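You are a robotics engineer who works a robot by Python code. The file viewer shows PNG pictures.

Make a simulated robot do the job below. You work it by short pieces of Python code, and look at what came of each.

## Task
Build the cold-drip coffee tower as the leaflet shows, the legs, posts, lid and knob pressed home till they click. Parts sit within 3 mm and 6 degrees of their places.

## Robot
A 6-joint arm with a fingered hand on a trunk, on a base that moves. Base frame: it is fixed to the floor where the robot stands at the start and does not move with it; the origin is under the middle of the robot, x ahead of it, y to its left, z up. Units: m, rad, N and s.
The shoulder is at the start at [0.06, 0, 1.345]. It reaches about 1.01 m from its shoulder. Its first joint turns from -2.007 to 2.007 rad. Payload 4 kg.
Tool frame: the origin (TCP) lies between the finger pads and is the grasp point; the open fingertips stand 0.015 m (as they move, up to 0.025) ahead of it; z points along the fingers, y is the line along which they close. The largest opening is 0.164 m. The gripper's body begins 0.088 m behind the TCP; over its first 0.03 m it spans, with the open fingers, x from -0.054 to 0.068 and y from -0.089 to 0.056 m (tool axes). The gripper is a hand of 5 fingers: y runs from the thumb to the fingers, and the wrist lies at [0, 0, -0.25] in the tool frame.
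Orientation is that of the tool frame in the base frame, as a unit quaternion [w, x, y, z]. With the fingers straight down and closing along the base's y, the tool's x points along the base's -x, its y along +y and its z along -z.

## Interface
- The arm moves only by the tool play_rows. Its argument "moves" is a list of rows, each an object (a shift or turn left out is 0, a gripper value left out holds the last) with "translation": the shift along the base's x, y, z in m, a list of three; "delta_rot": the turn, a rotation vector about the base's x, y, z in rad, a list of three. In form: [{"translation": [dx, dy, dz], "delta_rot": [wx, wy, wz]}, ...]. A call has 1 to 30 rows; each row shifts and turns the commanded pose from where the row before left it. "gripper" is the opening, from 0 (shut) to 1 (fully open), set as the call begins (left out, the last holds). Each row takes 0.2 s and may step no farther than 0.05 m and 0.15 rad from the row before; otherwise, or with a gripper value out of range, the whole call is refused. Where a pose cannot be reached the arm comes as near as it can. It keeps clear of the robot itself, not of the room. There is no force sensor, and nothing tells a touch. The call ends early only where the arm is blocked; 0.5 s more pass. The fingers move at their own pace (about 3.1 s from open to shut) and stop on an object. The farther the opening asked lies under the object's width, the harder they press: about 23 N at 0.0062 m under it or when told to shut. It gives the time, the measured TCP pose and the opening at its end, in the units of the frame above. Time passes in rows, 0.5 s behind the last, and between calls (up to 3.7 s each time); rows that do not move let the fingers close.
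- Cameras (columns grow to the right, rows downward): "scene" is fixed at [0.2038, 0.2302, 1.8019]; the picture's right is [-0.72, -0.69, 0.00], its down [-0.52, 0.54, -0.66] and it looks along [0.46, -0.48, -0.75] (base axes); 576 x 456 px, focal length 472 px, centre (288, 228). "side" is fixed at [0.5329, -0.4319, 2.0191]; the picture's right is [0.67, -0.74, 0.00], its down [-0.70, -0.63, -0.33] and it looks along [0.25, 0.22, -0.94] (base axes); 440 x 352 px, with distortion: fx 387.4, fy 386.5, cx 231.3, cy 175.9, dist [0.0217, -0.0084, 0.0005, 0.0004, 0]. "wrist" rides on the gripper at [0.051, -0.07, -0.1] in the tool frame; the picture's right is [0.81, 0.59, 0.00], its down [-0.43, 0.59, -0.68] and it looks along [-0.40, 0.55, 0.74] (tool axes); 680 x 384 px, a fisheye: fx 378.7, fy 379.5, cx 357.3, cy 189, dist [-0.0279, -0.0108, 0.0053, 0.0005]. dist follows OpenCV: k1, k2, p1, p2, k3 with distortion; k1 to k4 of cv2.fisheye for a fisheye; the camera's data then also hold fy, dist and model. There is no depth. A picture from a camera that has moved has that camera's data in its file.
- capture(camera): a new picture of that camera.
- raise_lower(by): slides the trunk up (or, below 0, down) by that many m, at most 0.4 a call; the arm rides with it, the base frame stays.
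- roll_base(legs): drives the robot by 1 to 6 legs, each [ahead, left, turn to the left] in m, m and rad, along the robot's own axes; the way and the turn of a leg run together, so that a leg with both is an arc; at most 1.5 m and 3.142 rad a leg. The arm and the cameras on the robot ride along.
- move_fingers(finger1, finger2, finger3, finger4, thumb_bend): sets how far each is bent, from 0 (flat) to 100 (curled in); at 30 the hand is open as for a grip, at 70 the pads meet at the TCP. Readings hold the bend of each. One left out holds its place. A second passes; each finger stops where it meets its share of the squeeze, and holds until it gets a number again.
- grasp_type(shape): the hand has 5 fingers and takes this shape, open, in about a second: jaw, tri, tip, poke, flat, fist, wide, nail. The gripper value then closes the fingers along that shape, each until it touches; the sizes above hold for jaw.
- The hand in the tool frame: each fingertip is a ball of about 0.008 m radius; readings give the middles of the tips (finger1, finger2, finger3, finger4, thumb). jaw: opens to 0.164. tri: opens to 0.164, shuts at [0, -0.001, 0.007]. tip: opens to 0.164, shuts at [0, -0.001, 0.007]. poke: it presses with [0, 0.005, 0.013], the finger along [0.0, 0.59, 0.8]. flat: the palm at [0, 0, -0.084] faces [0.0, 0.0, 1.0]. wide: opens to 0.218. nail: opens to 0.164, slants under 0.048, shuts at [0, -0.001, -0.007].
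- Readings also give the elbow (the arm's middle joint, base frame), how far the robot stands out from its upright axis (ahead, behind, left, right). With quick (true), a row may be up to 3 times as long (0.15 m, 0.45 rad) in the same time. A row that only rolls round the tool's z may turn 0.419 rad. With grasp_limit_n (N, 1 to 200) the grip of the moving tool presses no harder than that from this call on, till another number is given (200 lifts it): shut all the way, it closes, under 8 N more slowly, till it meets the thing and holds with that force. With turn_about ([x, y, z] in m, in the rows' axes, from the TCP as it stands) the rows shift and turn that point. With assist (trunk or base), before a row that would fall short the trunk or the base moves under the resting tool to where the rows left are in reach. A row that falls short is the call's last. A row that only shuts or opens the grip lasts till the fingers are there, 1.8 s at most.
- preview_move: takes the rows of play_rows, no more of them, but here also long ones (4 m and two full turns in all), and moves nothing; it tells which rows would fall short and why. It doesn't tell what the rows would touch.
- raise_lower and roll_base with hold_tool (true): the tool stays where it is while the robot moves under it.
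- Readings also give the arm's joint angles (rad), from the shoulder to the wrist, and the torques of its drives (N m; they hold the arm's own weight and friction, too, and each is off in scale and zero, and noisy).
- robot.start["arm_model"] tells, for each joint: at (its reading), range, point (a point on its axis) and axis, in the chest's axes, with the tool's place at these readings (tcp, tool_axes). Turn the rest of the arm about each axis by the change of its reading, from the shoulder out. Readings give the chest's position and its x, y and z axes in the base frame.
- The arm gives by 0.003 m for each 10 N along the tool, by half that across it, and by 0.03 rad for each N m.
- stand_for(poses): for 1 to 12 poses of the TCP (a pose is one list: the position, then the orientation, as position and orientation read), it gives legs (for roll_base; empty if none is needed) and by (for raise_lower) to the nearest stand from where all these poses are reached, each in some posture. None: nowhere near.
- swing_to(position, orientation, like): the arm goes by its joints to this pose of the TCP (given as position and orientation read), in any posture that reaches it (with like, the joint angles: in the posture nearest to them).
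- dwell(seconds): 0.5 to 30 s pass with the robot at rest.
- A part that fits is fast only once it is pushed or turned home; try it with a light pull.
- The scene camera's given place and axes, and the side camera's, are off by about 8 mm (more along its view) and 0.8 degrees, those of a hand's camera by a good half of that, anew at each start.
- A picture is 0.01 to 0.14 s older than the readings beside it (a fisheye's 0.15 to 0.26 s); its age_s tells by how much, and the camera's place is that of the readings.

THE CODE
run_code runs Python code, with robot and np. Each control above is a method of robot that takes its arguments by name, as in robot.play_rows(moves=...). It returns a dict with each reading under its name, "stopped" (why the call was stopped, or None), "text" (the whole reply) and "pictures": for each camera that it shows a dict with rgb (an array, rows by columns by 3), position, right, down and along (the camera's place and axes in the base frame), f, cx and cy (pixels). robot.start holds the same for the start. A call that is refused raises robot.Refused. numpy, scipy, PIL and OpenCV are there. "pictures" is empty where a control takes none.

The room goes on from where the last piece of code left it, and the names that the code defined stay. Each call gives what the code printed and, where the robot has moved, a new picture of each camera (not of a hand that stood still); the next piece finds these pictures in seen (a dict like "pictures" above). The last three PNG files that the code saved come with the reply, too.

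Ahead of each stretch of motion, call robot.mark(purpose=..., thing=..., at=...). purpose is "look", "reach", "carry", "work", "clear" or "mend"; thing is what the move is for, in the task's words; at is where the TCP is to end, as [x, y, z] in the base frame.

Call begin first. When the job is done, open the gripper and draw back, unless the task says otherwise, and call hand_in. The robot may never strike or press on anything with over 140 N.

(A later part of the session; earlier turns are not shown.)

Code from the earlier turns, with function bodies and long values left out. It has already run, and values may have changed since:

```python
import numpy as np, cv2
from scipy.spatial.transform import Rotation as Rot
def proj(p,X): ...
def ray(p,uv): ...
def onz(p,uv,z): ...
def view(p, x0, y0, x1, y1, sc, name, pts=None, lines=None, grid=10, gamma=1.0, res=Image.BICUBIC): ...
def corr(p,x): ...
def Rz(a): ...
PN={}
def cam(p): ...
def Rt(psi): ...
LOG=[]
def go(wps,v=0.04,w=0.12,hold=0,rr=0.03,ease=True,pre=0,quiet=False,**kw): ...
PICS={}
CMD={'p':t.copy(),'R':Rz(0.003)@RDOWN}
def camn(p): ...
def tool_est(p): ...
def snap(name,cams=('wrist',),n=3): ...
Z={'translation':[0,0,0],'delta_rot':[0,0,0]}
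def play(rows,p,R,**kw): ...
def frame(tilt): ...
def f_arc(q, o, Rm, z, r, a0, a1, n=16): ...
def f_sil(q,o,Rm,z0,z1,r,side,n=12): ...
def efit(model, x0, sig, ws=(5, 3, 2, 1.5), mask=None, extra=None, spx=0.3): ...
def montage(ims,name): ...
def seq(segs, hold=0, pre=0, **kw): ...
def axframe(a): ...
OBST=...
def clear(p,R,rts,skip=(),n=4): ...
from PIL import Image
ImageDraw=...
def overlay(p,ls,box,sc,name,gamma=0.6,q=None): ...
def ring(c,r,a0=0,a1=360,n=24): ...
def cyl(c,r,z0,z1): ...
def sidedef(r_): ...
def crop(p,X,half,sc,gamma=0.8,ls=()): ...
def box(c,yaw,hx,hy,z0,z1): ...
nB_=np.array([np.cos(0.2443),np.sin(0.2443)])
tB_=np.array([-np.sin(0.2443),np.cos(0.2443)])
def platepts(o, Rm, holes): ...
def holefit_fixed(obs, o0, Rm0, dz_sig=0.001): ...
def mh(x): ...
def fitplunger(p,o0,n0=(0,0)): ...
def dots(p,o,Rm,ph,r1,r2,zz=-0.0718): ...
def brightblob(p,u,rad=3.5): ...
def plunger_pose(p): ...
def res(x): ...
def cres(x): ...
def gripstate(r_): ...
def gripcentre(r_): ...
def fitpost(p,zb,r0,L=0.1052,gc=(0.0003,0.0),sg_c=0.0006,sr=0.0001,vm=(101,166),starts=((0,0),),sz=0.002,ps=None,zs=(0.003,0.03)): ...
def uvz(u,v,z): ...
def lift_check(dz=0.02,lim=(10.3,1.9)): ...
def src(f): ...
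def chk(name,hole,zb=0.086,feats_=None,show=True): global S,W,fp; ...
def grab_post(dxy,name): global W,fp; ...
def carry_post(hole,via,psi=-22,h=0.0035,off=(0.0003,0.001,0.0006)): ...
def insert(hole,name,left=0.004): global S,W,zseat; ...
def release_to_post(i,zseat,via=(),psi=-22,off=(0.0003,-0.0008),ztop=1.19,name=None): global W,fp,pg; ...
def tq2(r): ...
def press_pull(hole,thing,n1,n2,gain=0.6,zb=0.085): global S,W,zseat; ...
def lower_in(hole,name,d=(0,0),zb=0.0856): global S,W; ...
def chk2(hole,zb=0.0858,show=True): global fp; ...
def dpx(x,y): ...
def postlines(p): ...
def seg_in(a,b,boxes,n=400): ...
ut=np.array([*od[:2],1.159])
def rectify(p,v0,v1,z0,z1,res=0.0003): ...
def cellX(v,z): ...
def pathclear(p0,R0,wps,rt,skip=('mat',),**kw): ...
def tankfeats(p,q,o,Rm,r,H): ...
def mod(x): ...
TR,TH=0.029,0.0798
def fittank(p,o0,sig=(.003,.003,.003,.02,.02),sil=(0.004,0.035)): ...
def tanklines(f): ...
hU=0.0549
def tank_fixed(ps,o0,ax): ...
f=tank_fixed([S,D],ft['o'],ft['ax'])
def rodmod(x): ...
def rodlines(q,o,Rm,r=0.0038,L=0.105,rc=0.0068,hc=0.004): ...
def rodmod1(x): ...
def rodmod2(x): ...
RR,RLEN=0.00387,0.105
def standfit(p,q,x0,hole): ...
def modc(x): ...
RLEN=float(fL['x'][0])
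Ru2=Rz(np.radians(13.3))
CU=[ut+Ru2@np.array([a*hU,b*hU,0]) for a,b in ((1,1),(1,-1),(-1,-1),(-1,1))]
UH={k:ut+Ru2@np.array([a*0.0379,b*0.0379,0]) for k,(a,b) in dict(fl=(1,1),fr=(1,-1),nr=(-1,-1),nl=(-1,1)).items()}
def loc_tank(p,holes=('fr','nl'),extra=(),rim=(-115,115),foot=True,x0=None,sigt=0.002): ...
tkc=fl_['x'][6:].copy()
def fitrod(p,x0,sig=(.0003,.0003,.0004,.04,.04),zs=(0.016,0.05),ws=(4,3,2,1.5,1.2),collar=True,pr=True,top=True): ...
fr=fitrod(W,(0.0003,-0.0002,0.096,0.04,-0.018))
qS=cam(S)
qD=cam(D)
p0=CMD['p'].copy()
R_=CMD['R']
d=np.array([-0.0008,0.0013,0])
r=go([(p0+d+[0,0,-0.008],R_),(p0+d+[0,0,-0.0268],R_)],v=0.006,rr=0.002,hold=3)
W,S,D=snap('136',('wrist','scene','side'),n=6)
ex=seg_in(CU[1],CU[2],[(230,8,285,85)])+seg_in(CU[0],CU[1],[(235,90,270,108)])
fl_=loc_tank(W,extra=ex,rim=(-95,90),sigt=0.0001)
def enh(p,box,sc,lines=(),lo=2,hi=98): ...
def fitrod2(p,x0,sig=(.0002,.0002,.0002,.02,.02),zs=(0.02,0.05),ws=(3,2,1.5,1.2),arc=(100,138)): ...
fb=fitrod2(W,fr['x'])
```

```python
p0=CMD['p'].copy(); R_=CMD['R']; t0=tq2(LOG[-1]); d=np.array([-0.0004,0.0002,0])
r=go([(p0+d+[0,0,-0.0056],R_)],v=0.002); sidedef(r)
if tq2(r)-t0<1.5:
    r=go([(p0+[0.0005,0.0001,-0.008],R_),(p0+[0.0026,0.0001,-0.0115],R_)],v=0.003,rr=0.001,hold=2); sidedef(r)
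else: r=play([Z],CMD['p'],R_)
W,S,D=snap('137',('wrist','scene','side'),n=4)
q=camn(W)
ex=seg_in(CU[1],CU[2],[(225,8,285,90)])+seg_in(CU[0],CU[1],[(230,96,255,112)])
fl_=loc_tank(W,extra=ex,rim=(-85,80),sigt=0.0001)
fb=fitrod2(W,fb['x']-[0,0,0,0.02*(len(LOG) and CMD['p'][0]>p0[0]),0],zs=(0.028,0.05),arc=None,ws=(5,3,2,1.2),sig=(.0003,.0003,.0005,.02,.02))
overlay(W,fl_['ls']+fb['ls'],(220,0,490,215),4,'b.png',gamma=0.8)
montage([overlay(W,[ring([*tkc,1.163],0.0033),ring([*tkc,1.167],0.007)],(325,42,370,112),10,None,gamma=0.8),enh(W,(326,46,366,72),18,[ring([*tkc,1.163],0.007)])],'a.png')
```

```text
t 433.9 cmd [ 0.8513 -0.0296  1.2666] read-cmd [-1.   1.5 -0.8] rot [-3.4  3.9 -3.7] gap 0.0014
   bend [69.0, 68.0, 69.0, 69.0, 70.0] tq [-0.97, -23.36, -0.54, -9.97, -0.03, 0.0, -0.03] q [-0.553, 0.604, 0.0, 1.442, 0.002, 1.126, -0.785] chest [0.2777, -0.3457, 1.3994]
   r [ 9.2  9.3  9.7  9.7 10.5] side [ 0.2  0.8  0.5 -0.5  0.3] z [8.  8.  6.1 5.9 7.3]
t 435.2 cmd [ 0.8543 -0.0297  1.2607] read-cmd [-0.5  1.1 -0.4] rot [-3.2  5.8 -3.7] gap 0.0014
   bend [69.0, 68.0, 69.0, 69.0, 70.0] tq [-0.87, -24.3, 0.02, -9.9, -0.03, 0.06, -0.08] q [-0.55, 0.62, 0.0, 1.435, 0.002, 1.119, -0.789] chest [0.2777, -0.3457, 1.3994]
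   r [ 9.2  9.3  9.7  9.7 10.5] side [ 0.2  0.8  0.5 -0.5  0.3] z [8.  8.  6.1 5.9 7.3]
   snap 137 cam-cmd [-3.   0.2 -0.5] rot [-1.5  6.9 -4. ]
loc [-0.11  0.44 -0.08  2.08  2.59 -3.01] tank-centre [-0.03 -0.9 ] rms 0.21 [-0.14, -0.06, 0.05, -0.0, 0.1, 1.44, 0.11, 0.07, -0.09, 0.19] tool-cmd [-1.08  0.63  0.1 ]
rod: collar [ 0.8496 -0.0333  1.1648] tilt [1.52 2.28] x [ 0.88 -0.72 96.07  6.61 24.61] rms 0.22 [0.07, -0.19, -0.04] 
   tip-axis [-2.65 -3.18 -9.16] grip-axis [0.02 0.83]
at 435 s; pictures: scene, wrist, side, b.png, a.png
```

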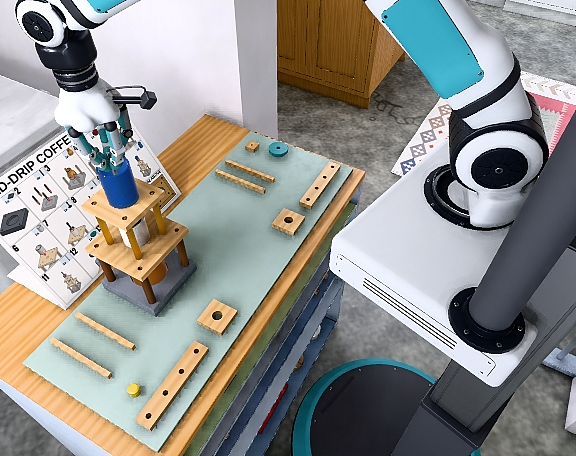

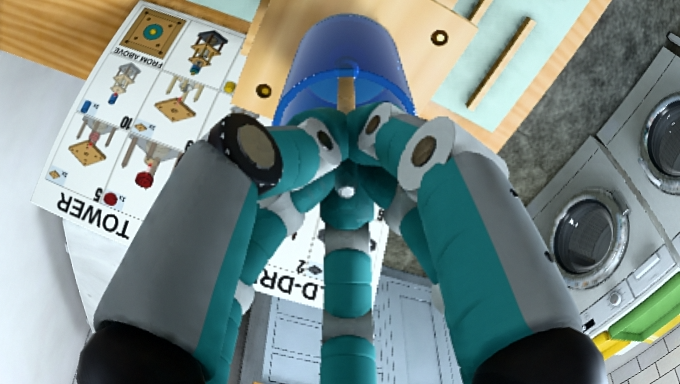

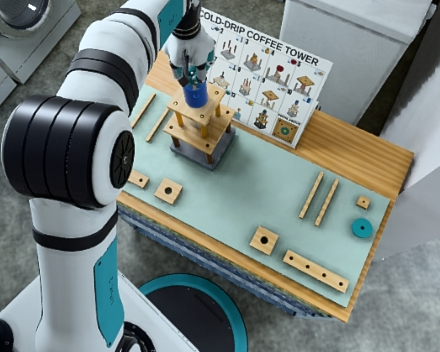

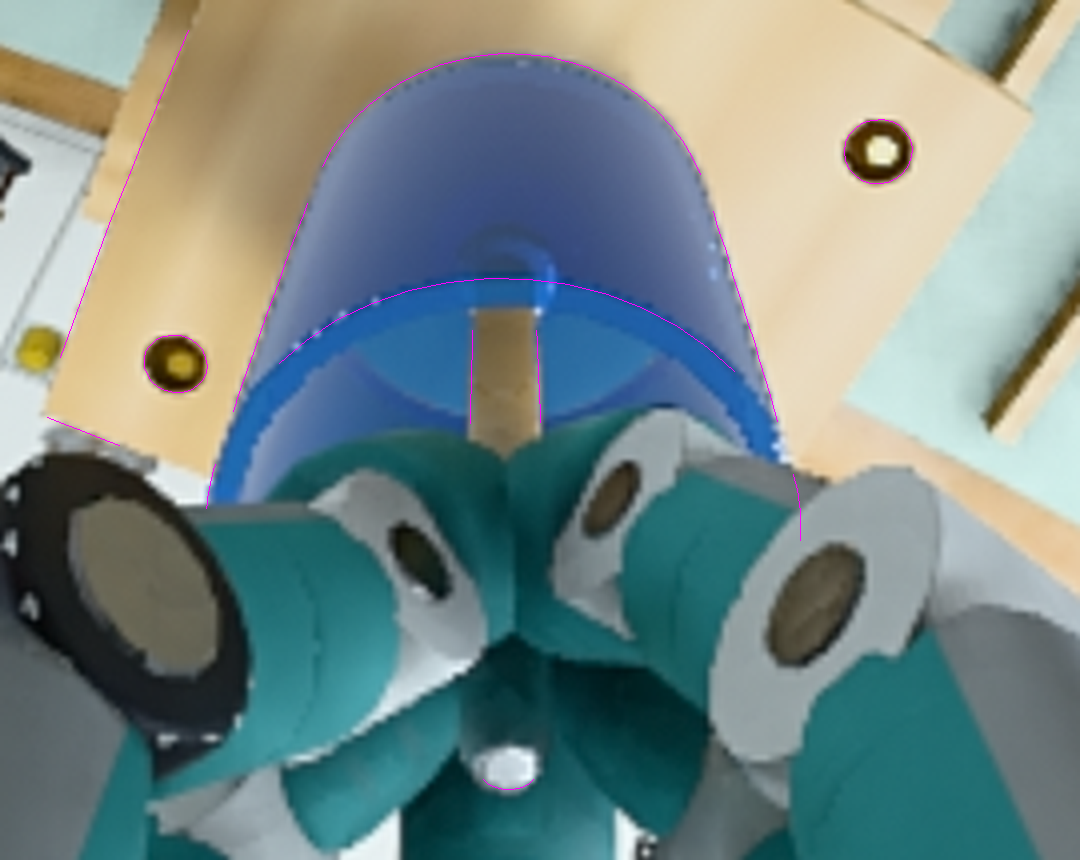

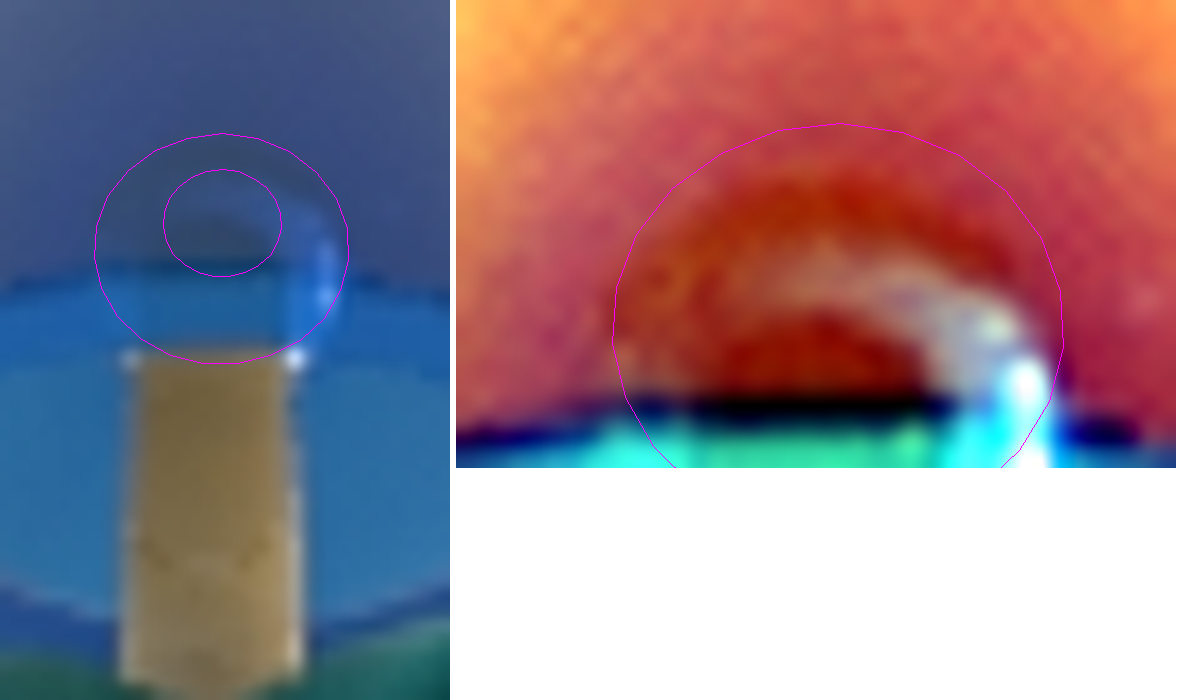

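```python
p0=CMD['p'].copy(); R_=CMD['R']
r=go([(p0+[0,-0.0005,-0.0032],R_)],v=0.002,hold=2); sidedef(r)
W,S,D=snap('138',('wrist','scene','side'),n=4)
q=camn(W)
ex=seg_in(CU[1],CU[2],[(225,8,285,90)])+seg_in(CU[0],CU[1],[(230,96,255,112)])
fl_=loc_tank(W,extra=ex,rim=(-85,80),sigt=0.0001)
fb=fitrod2(W,[0.0007,-0.0005,0.096,0.025,-0.005],zs=(0.03,0.05),arc=None,ws=(3,2,1.2),sig=(.0001,.0001,.002,.002,.002))
montage([overlay(W,[ring([*tkc,1.163],0.007),ring([*tkc,1.167],0.007)],(325,42,370,112),10,None,gamma=0.8),enh(W,(326,46,366,72),18,[ring([*tkc,1.163],0.007)])],'a.png')
# lid, in earlier pictures
lid=np.array([0.954,-0.563])
LL=[ring([*lid,0.908],0.029),ring([*lid,0.908],0.005)]
montage([crop(PICS['W112'],[*lid,0.905],45,7,ls=LL),crop(PICS['W128'],[*lid,0.905],40,8,ls=LL)],'b.png')
montage([crop(S,[*lid,0.9],18,16,ls=LL),crop(D,[*lid,0.9],18,16,ls=LL)],'c.png')
```

```text
t 436.4 cmd [ 0.8543 -0.0302  1.2575] read-cmd [-1.2 -1.4  0.1] rot [-3.2  5.8 -3.7] gap 0.0014
   bend [69.0, 68.0, 69.0, 69.0, 70.0] tq [-0.56, -22.96, -0.06, -9.67, -0.06, 0.11, -0.07] q [-0.548, 0.62, 0.0, 1.44, 0.002, 1.112, -0.791] chest [0.2776, -0.3457, 1.3994]
   r [ 9.2  9.3  9.7  9.7 10.5] side [ 0.2  0.8  0.5 -0.5  0.3] z [8.  8.  6.1 5.9 7.3]
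   snap 138 cam-cmd [-3.2 -0.   0.8] rot [-2.4  5.4 -4.1]
loc [ 0.1   0.19  0.4   1.16  1.87 -3.55] tank-centre [ 0.   -0.91] rms 0.17 [-0.15, -0.03, -0.09, -0.17, 0.02, 0.2, 0.15, 0.03, -0.12, 0.29] tool-cmd [-1.73 -0.46  0.37]
rod: collar [ 0.8508 -0.0325  1.1617] tilt [0.5  0.82] x [ 0.69 -0.56 96.14 18.33 -5.02] rms 0.10 [0.09, -0.11, -0.02] 
   tip-axis [ -1.28  -2.09 -12.26] grip-axis [-0.4  -0.65]
at 436 s; pictures: scene, wrist, side, a.png, b.png, c.png
```

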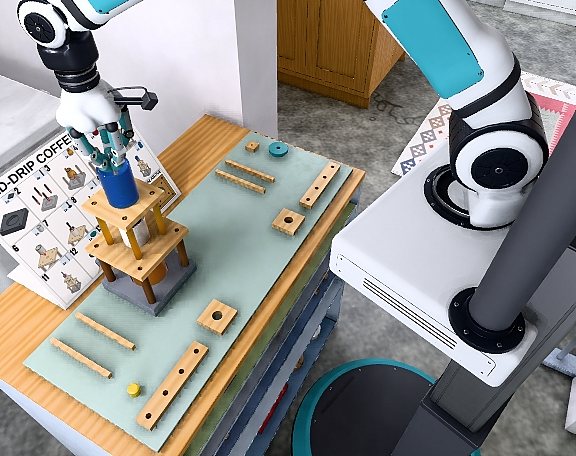

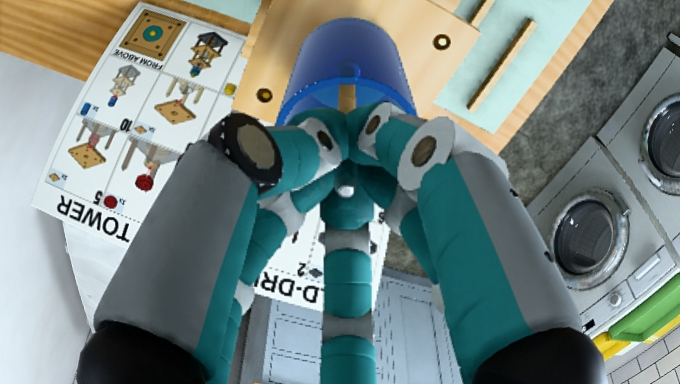

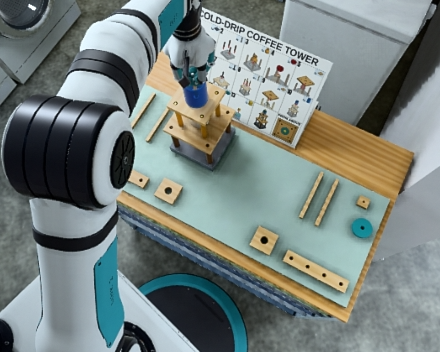

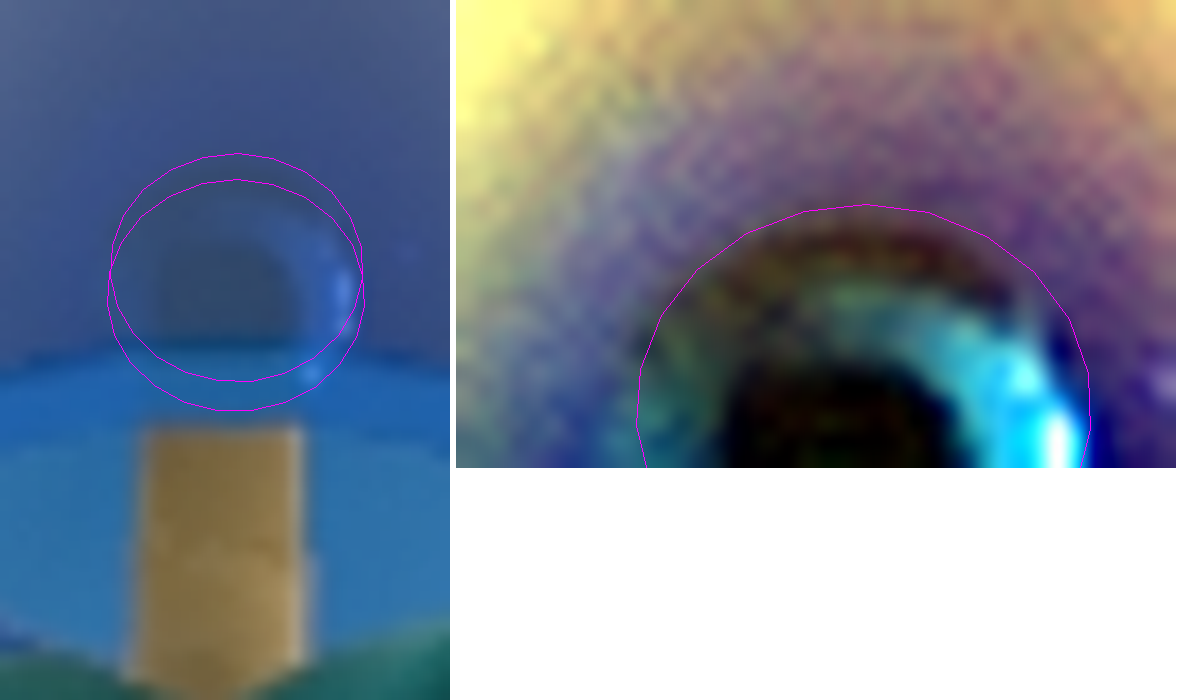

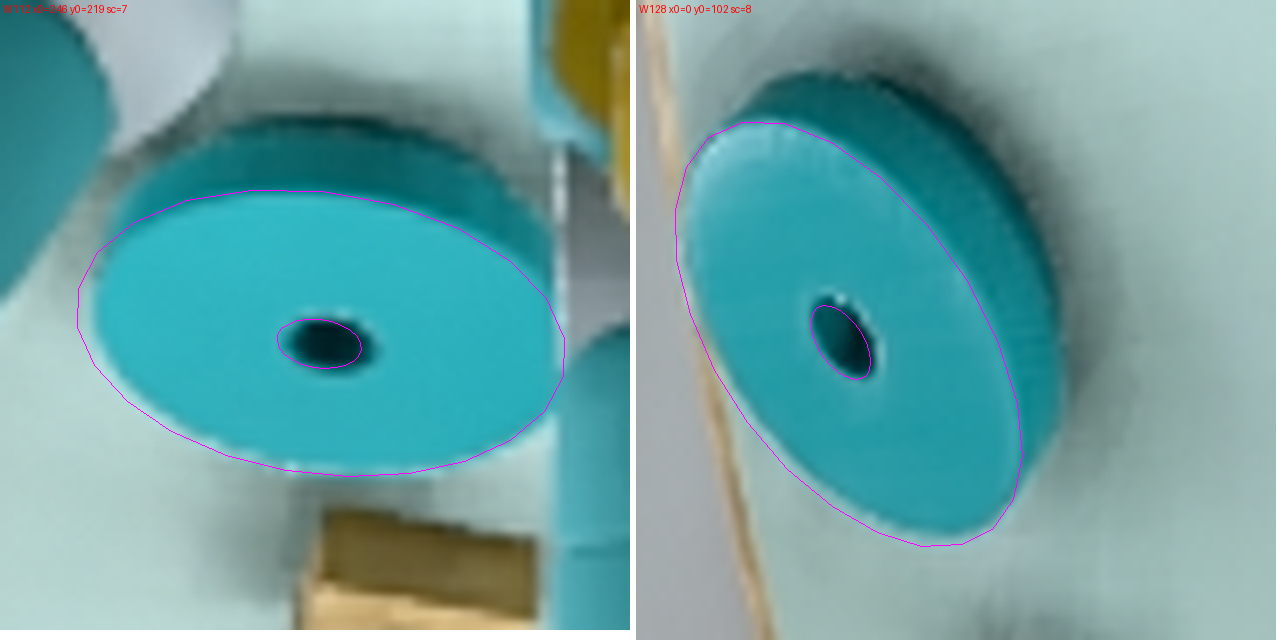

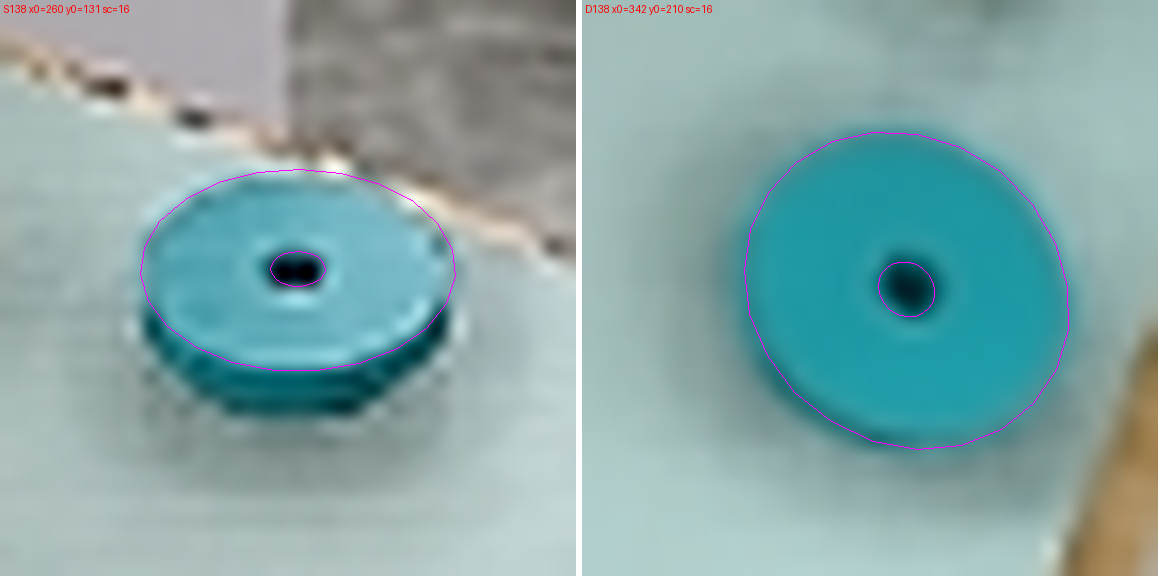

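```python
qS=cam(S); qD=cam(D)
view(D,340,90,440,290,5,'a.png') if False else None
overlay(D,[],(330,80,440,290),5,'a.png',gamma=0.9)
overlay(S,[],(190,0,330,190),5,'b.png',gamma=0.9)
for uv in ((380,255),(388,197),(440,240)): X=onz(qD,np.array(uv,float),0.0)[0]; print(uv,X,X[:2]@nB_,X[:2]@tB_)
for uv in ((238,20),(241,110),(277,20),(278,130)):
    o_,d_=np.array(qS['position']),ray(qS,np.array(uv,float))
    d_=np.array(d_).reshape(-1)[-3:]; print(uv,'azimuth',np.degrees(np.arctan2(d_[1],d_[0])))
print(qS['position'])
# lid geometry
ks=['W112','W128','W127']
def lidmod(x):
    o=np.array(x[:3]); I=np.eye(3); F=[]
    for i,k in enumerate(ks):
        p=PICS[k]; q=corr(camn(p),np.r_[x[8+3*i:11+3*i],0,0,0])
        F+=[(p,q,f_arc(q,o,I,0,x[3],-60,60,20)),(p,q,f_arc(q,o,I,0,x[3],130,230,20)),(p,q,ring(o,x[4])),(p,q,f_arc(q,o,I,-x[5],x[3],45,70,6)),(p,q,f_arc(q,o,I,-x[5],x[3],-70,-45,6))]
    for p in (S,D):
        q=cam(p); F+=[(p,q,ring(o,x[4])),(p,q,f_arc(q,o,I,0,x[3],100,260,20))]
    return F
fl=efit(lidmod,[0.954,-0.5623,0.908,0.0286,0.0052,0.008,0,0]+[0]*9,[.003,.003,.003,.001,.001,.003,.001,.001]+[0.0012]*9,ws=(4,3,2,1.5))
print(np.round(fl['x']*1000,2),fl['rms'],fl['mean'])
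x=fl['x']; o=x[:3]; ims=[]
for i,k in enumerate(ks[:2]):
    p=PICS[k]; q=corr(camn(p),np.r_[x[8+3*i:11+3*i],0,0,0]); u=proj(q,o)[0].astype(int)
    ims.append(overlay(p,[ring(o,x[3],n=60),ring(o,x[4]),f_arc(q,o,np.eye(3),-x[5],x[3],-90,90,30),f_arc(q,o,np.eye(3),0.891-o[2],0.024,-90,90,30)],(max(u[0]-42,0),u[1]-42,max(u[0]-42,0)+84,u[1]+42),7,None,q=q,gamma=0.6))
montage(ims,'c.png')
```

```text
(380, 255) [ 1.2475 -0.8195  0.    ] 1.012268538175118 -1.0969510012146555
(388, 197) [ 1.5338 -0.6751  0.    ] 1.3249931312450283 -1.0260858723931312
(440, 240) [ 1.5182 -1.0054  0.    ] 1.2299646372909094 -1.3427624212032638
(238, 20) azimuth -41.258085422289724
(241, 110) azimuth -40.79009973288231
(277, 20) azimuth -46.02154611479438
(278, 130) azimuth -46.054706550163694
[0.1952 0.2243 1.7997]
[ 955.29 -563.35  906.88   28.48    5.16    9.05    0.     -0.     -2.29   -0.33    0.32    0.27    0.75   -0.32    0.33   -0.16   -1.09] 0.13898393319368085 [0.19, -0.08, 0.0, -0.18, -0.38, 0.05, -0.09, 0.2, 0.01, 0.04, 0.04, -0.13, 0.11, 0.04, 0.2, -0.07, 0.1, -0.14, 0.13]
at 436 s; pictures: a.png, b.png, c.png
```

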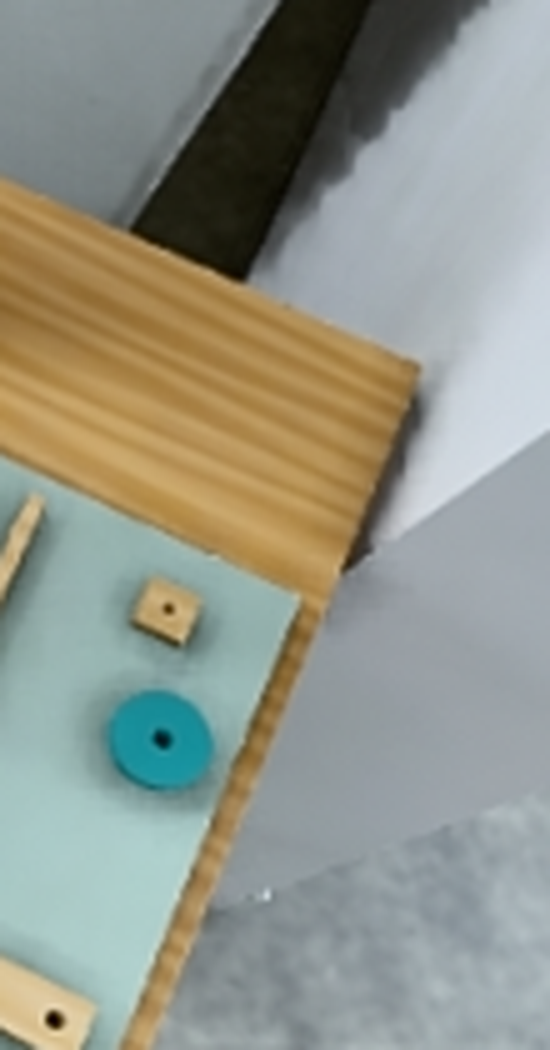

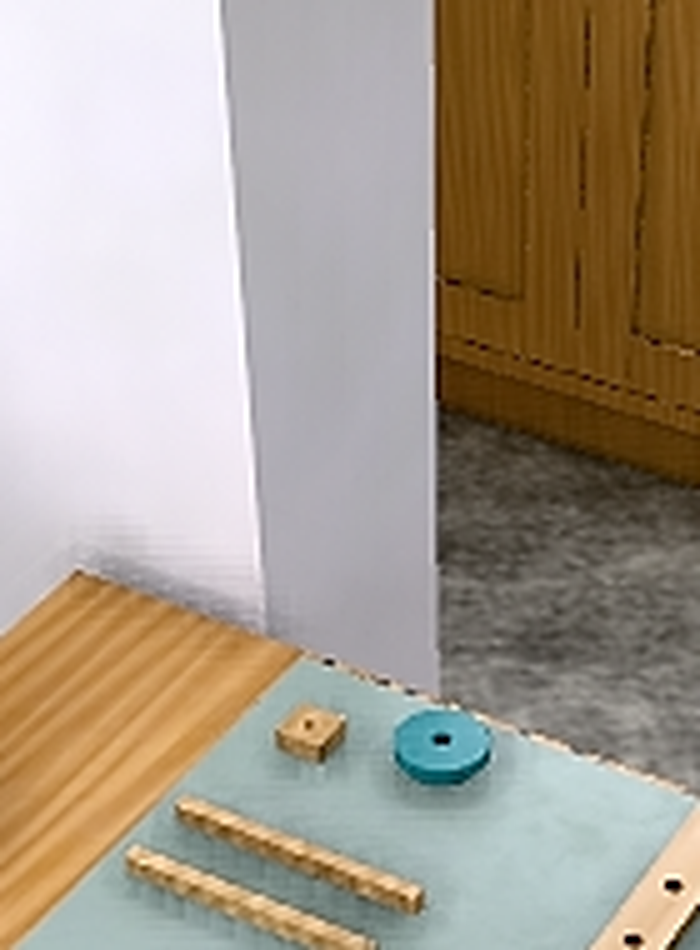

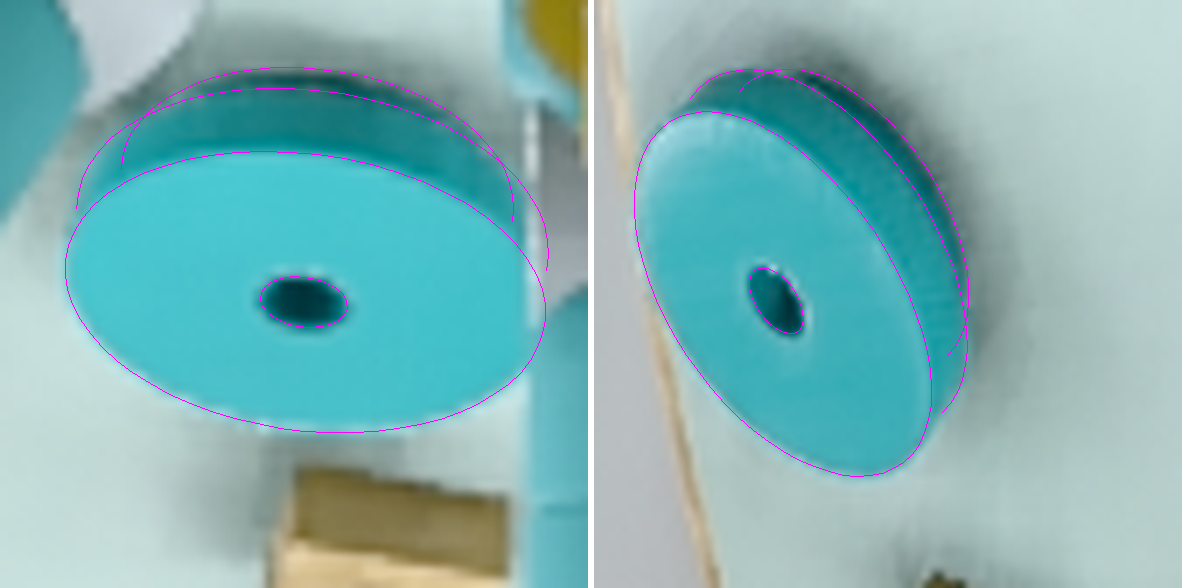

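```python
OBST['rodstand']=box([1.0238,-0.5207],0.245,0.0155,0.0155,0.89,0.904)
OBST['wall']=box([1.45,-0.68],0.05,0.31,0.09,0,3)
OBST['rod']=cyl(tkc,0.004,1.16,1.266)
lidc=np.array([0.9549,-0.5630,0.9075]); pgl=np.array([lidc[0]+0.0018,lidc[1]-0.0002,0.911])
for psi in (-40,-31,-22,-13,-4,5,14): print(psi,clear(pgl,Rt(psi),[0.043]*5,skip=('mat',),n=3))
Rg=Rt(-13); p0=CMD['p'].copy(); R_=CMD['R']
wps=[(np.array([p0[0],p0[1],1.305]),R_),(np.array([0.885,-0.18,1.285]),Rg),(pgl+[-0.003,0.025,0.12],Rg),(pgl+[0,0,0.032],Rg)]
print(pathclear(p0,R_,wps,0.043,v=0.04,rr=0.018))
pv=robot.preview_move(moves=[{'translation':[float(x) for x in pgl-p0],'delta_rot':[float(x) for x in Rot.from_matrix(Rg@R_.T).as_rotvec()]}]); print(pv['text'])
```

```text
-40 [('rodstand', 7.0), ('bat1', 52.9), ('leaflet', 85.3)]
-31 [('rodstand', 4.6), ('bat1', 50.9), ('leaflet', 85.9)]
-22 [('rodstand', 5.9), ('bat1', 50.2), ('leaflet', 87.7)]
-13 [('rodstand', 8.5), ('bat1', 50.9), ('leaflet', 90.6)]
-4 [('rodstand', 11.8), ('bat1', 52.8), ('leaflet', 94.6)]
5 [('rodstand', 15.9), ('bat1', 56.1), ('leaflet', 90.6)]
14 [('rodstand', 19.6), ('bat1', 60.6), ('leaflet', 87.7)]
[('tank', 26.1), ('rod', 26.2), ('rod', 18.7), ('rod', 41.8), ('tank', 65.9), ('tank', 86.0), ('tank', 107.9), ('tank', 130.3), ('udeck', 154.2), ('udeck', 176.1), ('udeck', 199.9), ('leaflet', 195.4), ('leaflet', 186.1), ('leaflet', 176.7), ('bat1', 157.1), ('bat1', 135.7), ('rodstand', 113.5), ('rodstand', 78.8), ('rodstand', 44.1), ('rodstand', 29.7)]
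every row is in reach
fingertips at the last pose, as now bent (base frame): [[0.946, -0.564, 0.903], [0.952, -0.555, 0.903], [0.963, -0.557, 0.905], [0.963, -0.569, 0.905], [0.953, -0.573, 0.904]]
at 436 s; pictures: scene, wrist, side
```

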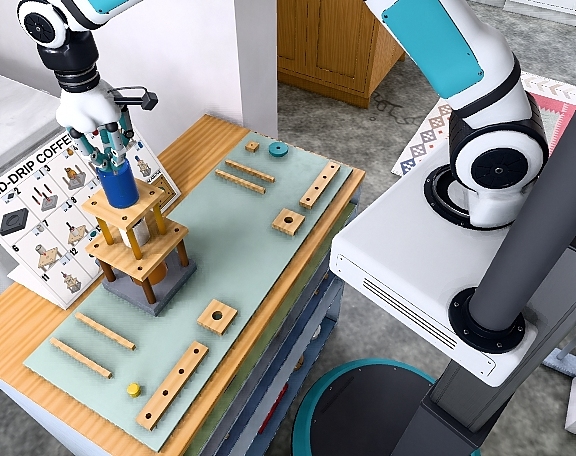

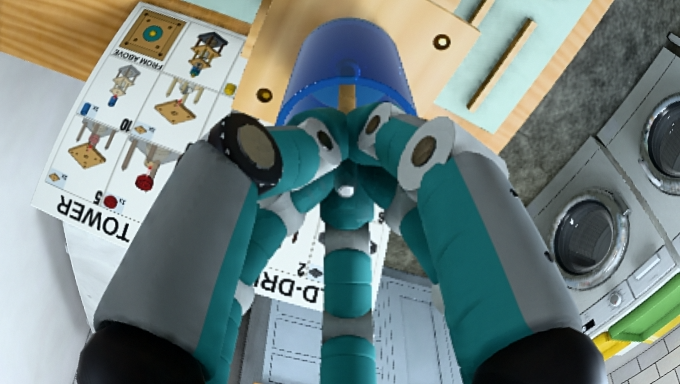

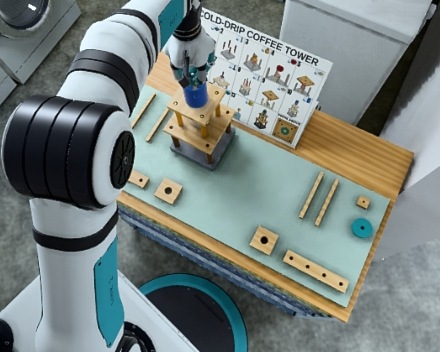

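```python
robot.mark(purpose='clear',thing='rod',at=[float(p0[0]),float(p0[1]),1.302])
r=seq([([(np.array([p0[0],p0[1],1.302]),R_)],dict(v=0.014))],pre=2,hold=1,gripper=0.32,grasp_limit_n=10); sidedef(r)
W,S,D=snap('139',('wrist','scene','side'))
overlay(W,[np.array([[*tkc,1.162],[*tkc,1.266]]),ring([*tkc,1.266],0.0024)],(200,0,500,200),4,'a.png',gamma=0.8)
Rg=Rt(-4)
wps=[(np.array([0.885,-0.18,1.287]),Rg),(pgl+[-0.003,0.025,0.12],Rg),(pgl+[0,0,0.03],Rg)]
robot.mark(purpose='reach',thing='lid',at=[float(x) for x in pgl])
r=go(wps,v=0.042,rr=0.04,hold=2); sidedef(r)
W,S,D=snap('140',('wrist','scene','side'))
overlay(W,[ring(lidc,0.0287,n=60),ring(lidc,0.00516)],(200,0,500,260),4,'b.png',gamma=0.8)
rt_=np.array([*tkc,1.266])
montage([crop(S,rt_-[0,0,0.02],22,14,ls=[ring(rt_,0.0024),ring([*tkc,1.2388],TR,n=48)]),crop(D,rt_-[0,0,0.02],20,15,ls=[ring(rt_,0.0024),ring([*tkc,1.2388],TR,n=48)])],'c.png')
```

```text
t 440.0 cmd [ 0.8543 -0.0302  1.302 ] read-cmd [-2.   0.2  2. ] rot [-3.4  3.9 -3.7] gap 0.0696
   bend [53.0, 53.0, 53.0, 53.0, 53.0] tq [-1.03, -22.31, -0.26, -10.38, -0.04, 0.19, -0.07] q [-0.55, 0.572, 0.0, 1.396, 0.002, 1.201, -0.791] chest [0.2777, -0.3458, 1.3994]
   r [41.5 42.2 42.9 43.  43.2] side [ 0.2 -0.6 -1.1 -0.4 -0.3] z [7.3 7.3 7.  6.3 6.5]
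   snap 139 cam-cmd [-2.8 -0.9  0.9] rot [-2.   6.1 -5.2]
t 445.0 cmd [ 0.9567 -0.5632  0.941 ] read-cmd [-1.7  1.1  1.5] rot [ 6.1  3.8 -6.2] gap 0.0697
   bend [53.0, 53.0, 53.0, 53.0, 53.0] tq [-0.84, -28.65, -0.33, -7.9, -0.01, -0.05, -0.06] q [0.333, 1.283, 0.0, 1.105, 0.003, 0.756, -1.829] chest [0.2788, -0.3487, 1.3992]
   r [41.5 43.3 42.9 43.  43.2] side [ 0.2  0.8 -1.1 -0.4 -0.3] z [7.3 6.9 7.  6.3 6.5]
   snap 140 cam-cmd [-2.3  0.5  2.1] rot [ 6.1  4.8 -6.7]
at 445 s; pictures: scene, wrist, side, a.png, b.png, c.png
```

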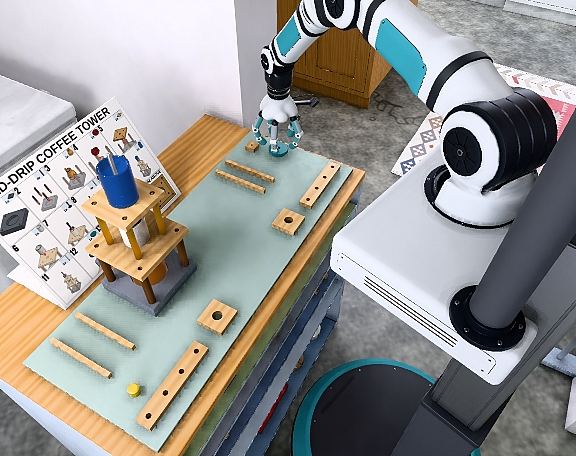

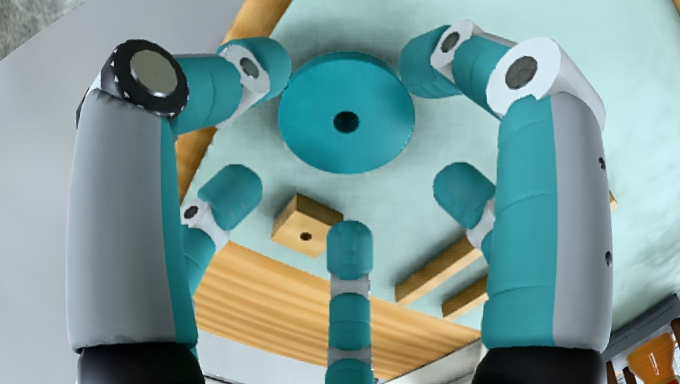

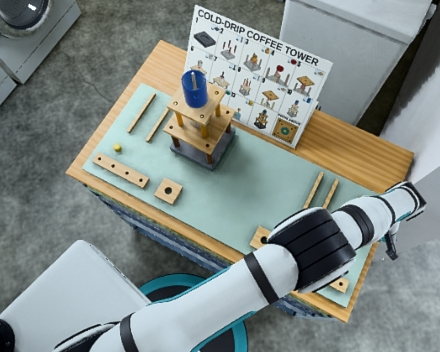

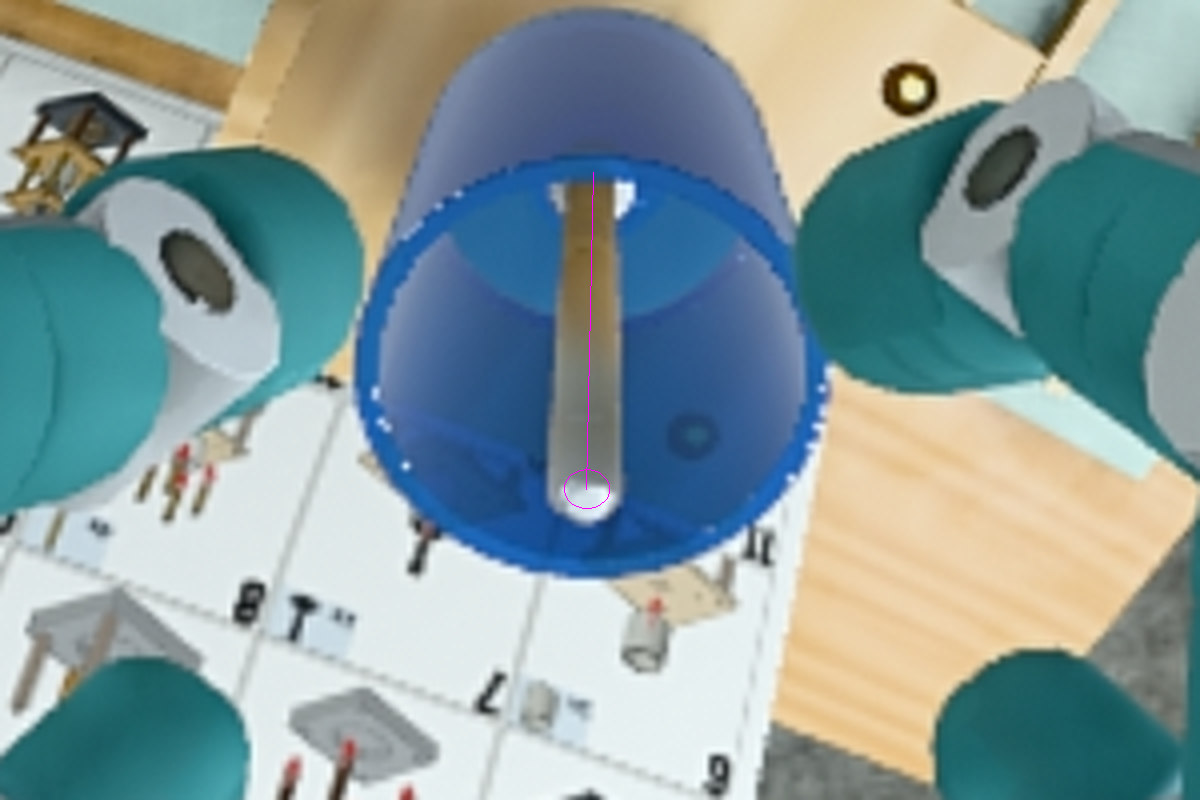

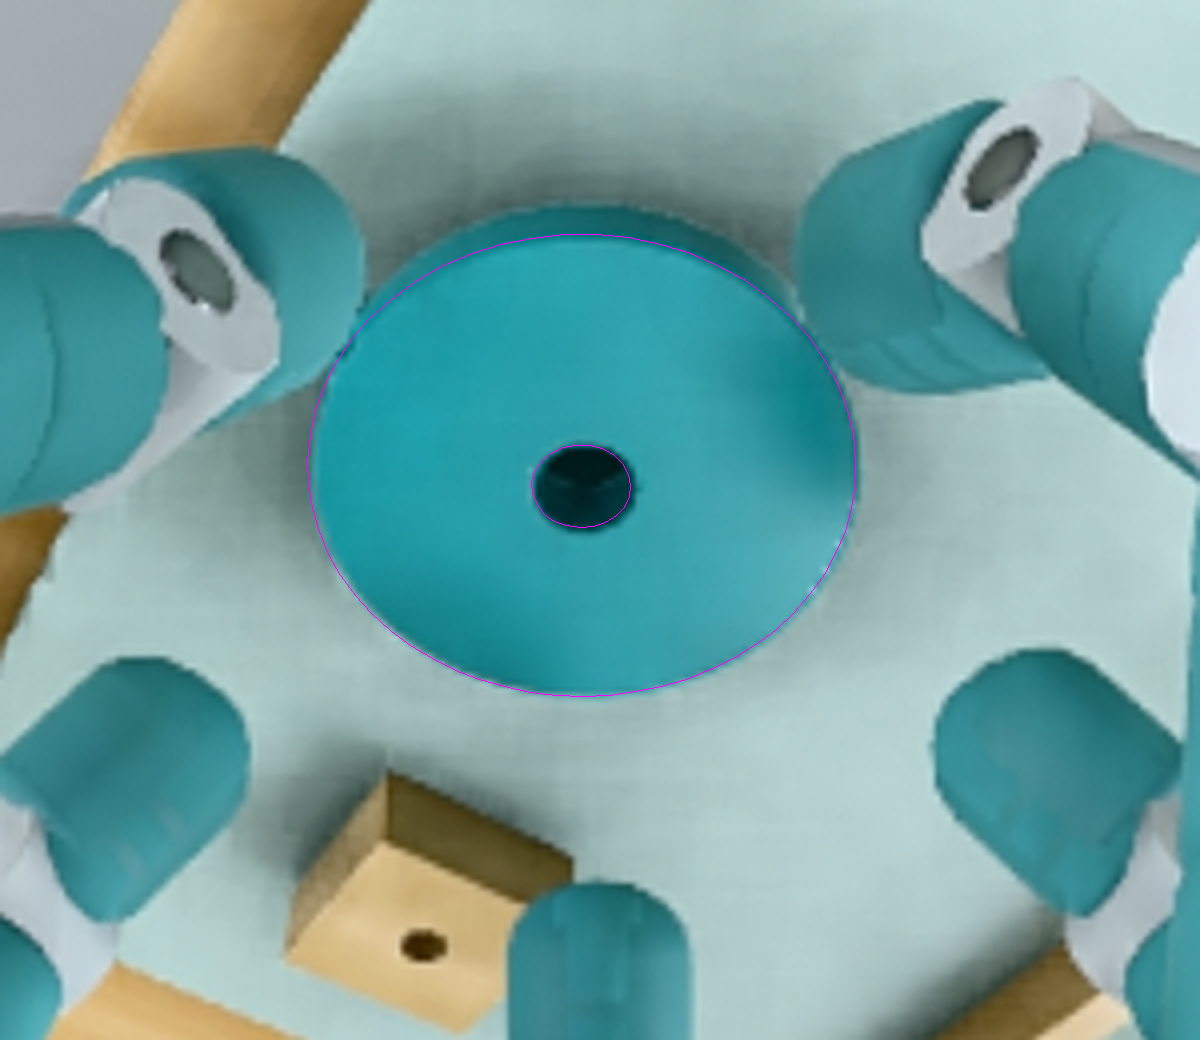

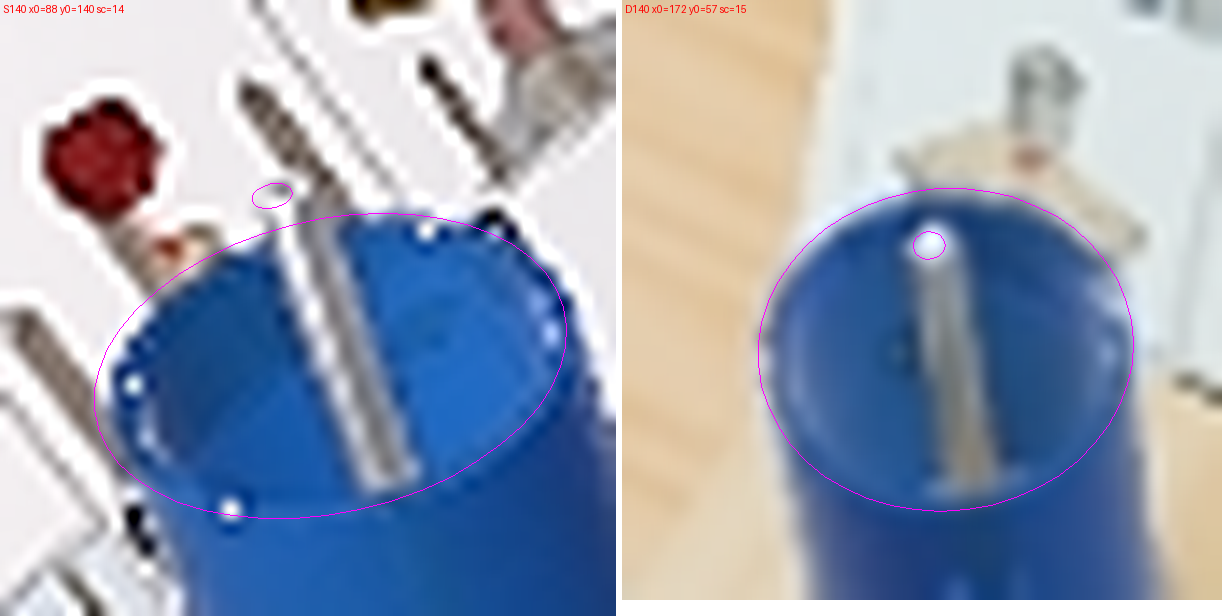

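```python
p=PICS['W139']; q0=cam(p)
def mod(x):
    q=corr(q0,x[:6]); o=np.array([*tkc,1.159]); I=np.eye(3)
    F=[ring(UH['nl'],0.0049),f_arc(q,o,I,TH,TR,100,260,40),f_arc(q,o,I,TH,TR,-45,45,14),f_arc(q,o,I,0,TR,-65,65,24),f_arc(q,o,I,TH,0.0259,-80,80,20)]+[f_sil(q,o,I,0.01,0.055,TR,s,14) for s in (1,-1)]
    ob=np.array([x[6],x[7],1.162]); ot_=np.array([x[8],x[9],1.162+RLEN]); Rm=axframe((ot_-ob)/np.linalg.norm(ot_-ob))
    F+=[f_sil(q,ob,Rm,0.016,0.098,RR,s,30) for s in (1,-1)]+[f_arc(q,ob,Rm,RLEN,0.00238,120,240,10),f_arc(q,ob,Rm,0.0037,0.0071,100,135,8),f_arc(q,ob,Rm,0.0037,0.0071,-135,-100,8)]
    return [(p,q,X) for X in F]
f=efit(mod,list(PN[id(p)])+[*tkc,*(tkc+0.0007)],[0.0015]*3+[0.003]*3+[0.001]*4,ws=(4,3,2,1.5)); PN[id(p)]=f['x'][:6]
print('base',np.round((f['x'][6:8]-tkc)*1000,2),'top',np.round((f['x'][8:10]-tkc)*1000,2),f['rms'],f['mean']); rodtop=np.array([*f['x'][8:10],1.162+RLEN])
overlay(p,[m[2] for m in mod(f['x'])],(270,0,450,160),6,'a.png',gamma=0.8)
LR,LH=0.0287,0.00516
def fitlid(p,o0,n0=(0,0),sig=(.003,.003,.003,.02,.02),ws=(6,4,2,1.5),arcs=((75,285),(-35,35))):
    q=camn(p)
    def mod(x):
        Rm=frame(x[3:5]); return [(p,q,f_arc(q,x[:3],Rm,0,LR,a0,a1,int((a1-a0)/5))) for a0,a1 in arcs]+[(p,q,f_arc(q,x[:3],Rm,0,LH,-180,180,24))]
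    f=efit(mod,list(o0)+list(n0),list(sig),ws=ws); f['o']=f['x'][:3]; f['Rm']=frame(f['x'][3:5]); f['ax']=f['Rm'][:,2]; f['t'],f['R']=tool_est(p); f['ot']=f['R'].T@(f['o']-f['t']); f['ls']=[m[2] for m in mod(f['x'])]
    print('lid top',np.round(f['o'],4),'tilt',np.round(np.degrees(f['ax'][:2]),2),'in tool',np.round(f['ot']*1000,2),'rms %.2f'%f['rms'],f['mean'],'sd',np.round(f['sd']*1000,2),'tool-cmd',np.round((f['t']-CMD['p'])*1000,2)); return f
fl=fitlid(W,lidc); fl=fitlid(W,lidc,sig=(.003,.003,.003,.001,.001))
overlay(W,fl['ls']+[f_arc(camn(W),fl['o'],np.eye(3),-0.009,0.029,-60,60)],(260,40,440,190),6,'b.png',gamma=0.8)
```

```text
Traceback (most recent call last):
  File "code256", line 8, in <module>
    f=efit(mod,list(PN[id(p)])+[*tkc,*(tkc+0.0007)],[0.0015]*3+[0.003]*3+[0.001]*4,ws=(4,3,2,1.5)); PN[id(p)]=f['x'][:6]
                    ~~^^^^^^^
KeyError: 139707367351040
at 445 s; pictures: none, as the robot has not moved
```

```python
f=efit(mod,[0]*6+[*tkc,*(tkc+0.0007)],[0.0015]*3+[0.003]*3+[0.001]*4,ws=(4,3,2,1.5)); PN[id(p)]=f['x'][:6]
print(np.round(f['x'][:6]*1000,2),'base',np.round((f['x'][6:8]-tkc)*1000,2),'top',np.round((f['x'][8:10]-tkc)*1000,2),f['rms'],f['mean']); rodtop=np.array([*f['x'][8:10],1.162+RLEN])
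overlay(p,[m[2] for m in mod(f['x'])],(270,0,450,160),6,'a.png',gamma=0.8)
LR,LH=0.0287,0.00516
def fitlid(p,o0,n0=(0,0),sig=(.003,.003,.003,.02,.02),ws=(6,4,2,1.5),arcs=((75,285),(-35,35))):
    q=camn(p)
    def mod(x):
        Rm=frame(x[3:5]); return [(p,q,f_arc(q,x[:3],Rm,0,LR,a0,a1,int((a1-a0)/5))) for a0,a1 in arcs]+[(p,q,f_arc(q,x[:3],Rm,0,LH,-180,180,24))]
    f=efit(mod,list(o0)+list(n0),list(sig),ws=ws); f['o']=f['x'][:3]; f['Rm']=frame(f['x'][3:5]); f['ax']=f['Rm'][:,2]; f['t'],f['R']=tool_est(p); f['ot']=f['R'].T@(f['o']-f['t']); f['ls']=[m[2] for m in mod(f['x'])]
    print('lid top',np.round(f['o'],4),'tilt',np.round(np.degrees(f['ax'][:2]),2),'in tool',np.round(f['ot']*1000,2),'rms %.2f'%f['rms'],f['mean'],'sd',np.round(f['sd']*1000,2),'tool-cmd',np.round((f['t']-CMD['p'])*1000,2)); return f
fl=fitlid(W,lidc); fl=fitlid(W,lidc,sig=(.003,.003,.003,.001,.001))
overlay(W,fl['ls']+[f_arc(camn(W),fl['o'],np.eye(3),-0.009,0.029,-60,60)],(260,40,440,190),6,'b.png',gamma=0.8)
```

```text
[ 0.14 -0.88  0.45 -0.26  2.42 -0.56] base [ 0.69 -0.31] top [0.74 0.15] 0.2103172150217562 [-0.14, -0.03, 0.21, -0.02, -0.08, -0.02, 0.11, 0.46, -0.29, 0.05, -0.24, 0.17]
lid top [ 0.9546 -0.5626  0.908 ] tilt [1.09 0.21] in tool [-0.1  -0.42 34.81] rms 0.17 [-0.03, 0.01, 0.54] sd [0.08 0.08 0.17 3.56 3.37] tool-cmd [-1.99  0.79  1.82]
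lid top [ 0.9547 -0.5626  0.9079] tilt [1.04 0.01] in tool [-0.17 -0.37 34.96] rms 0.18 [-0.02, -0.03, 0.51] sd [0.06 0.08 0.15 3.55 1.  ] tool-cmd [-1.99  0.79  1.82]
at 445 s; pictures: a.png, b.png
```

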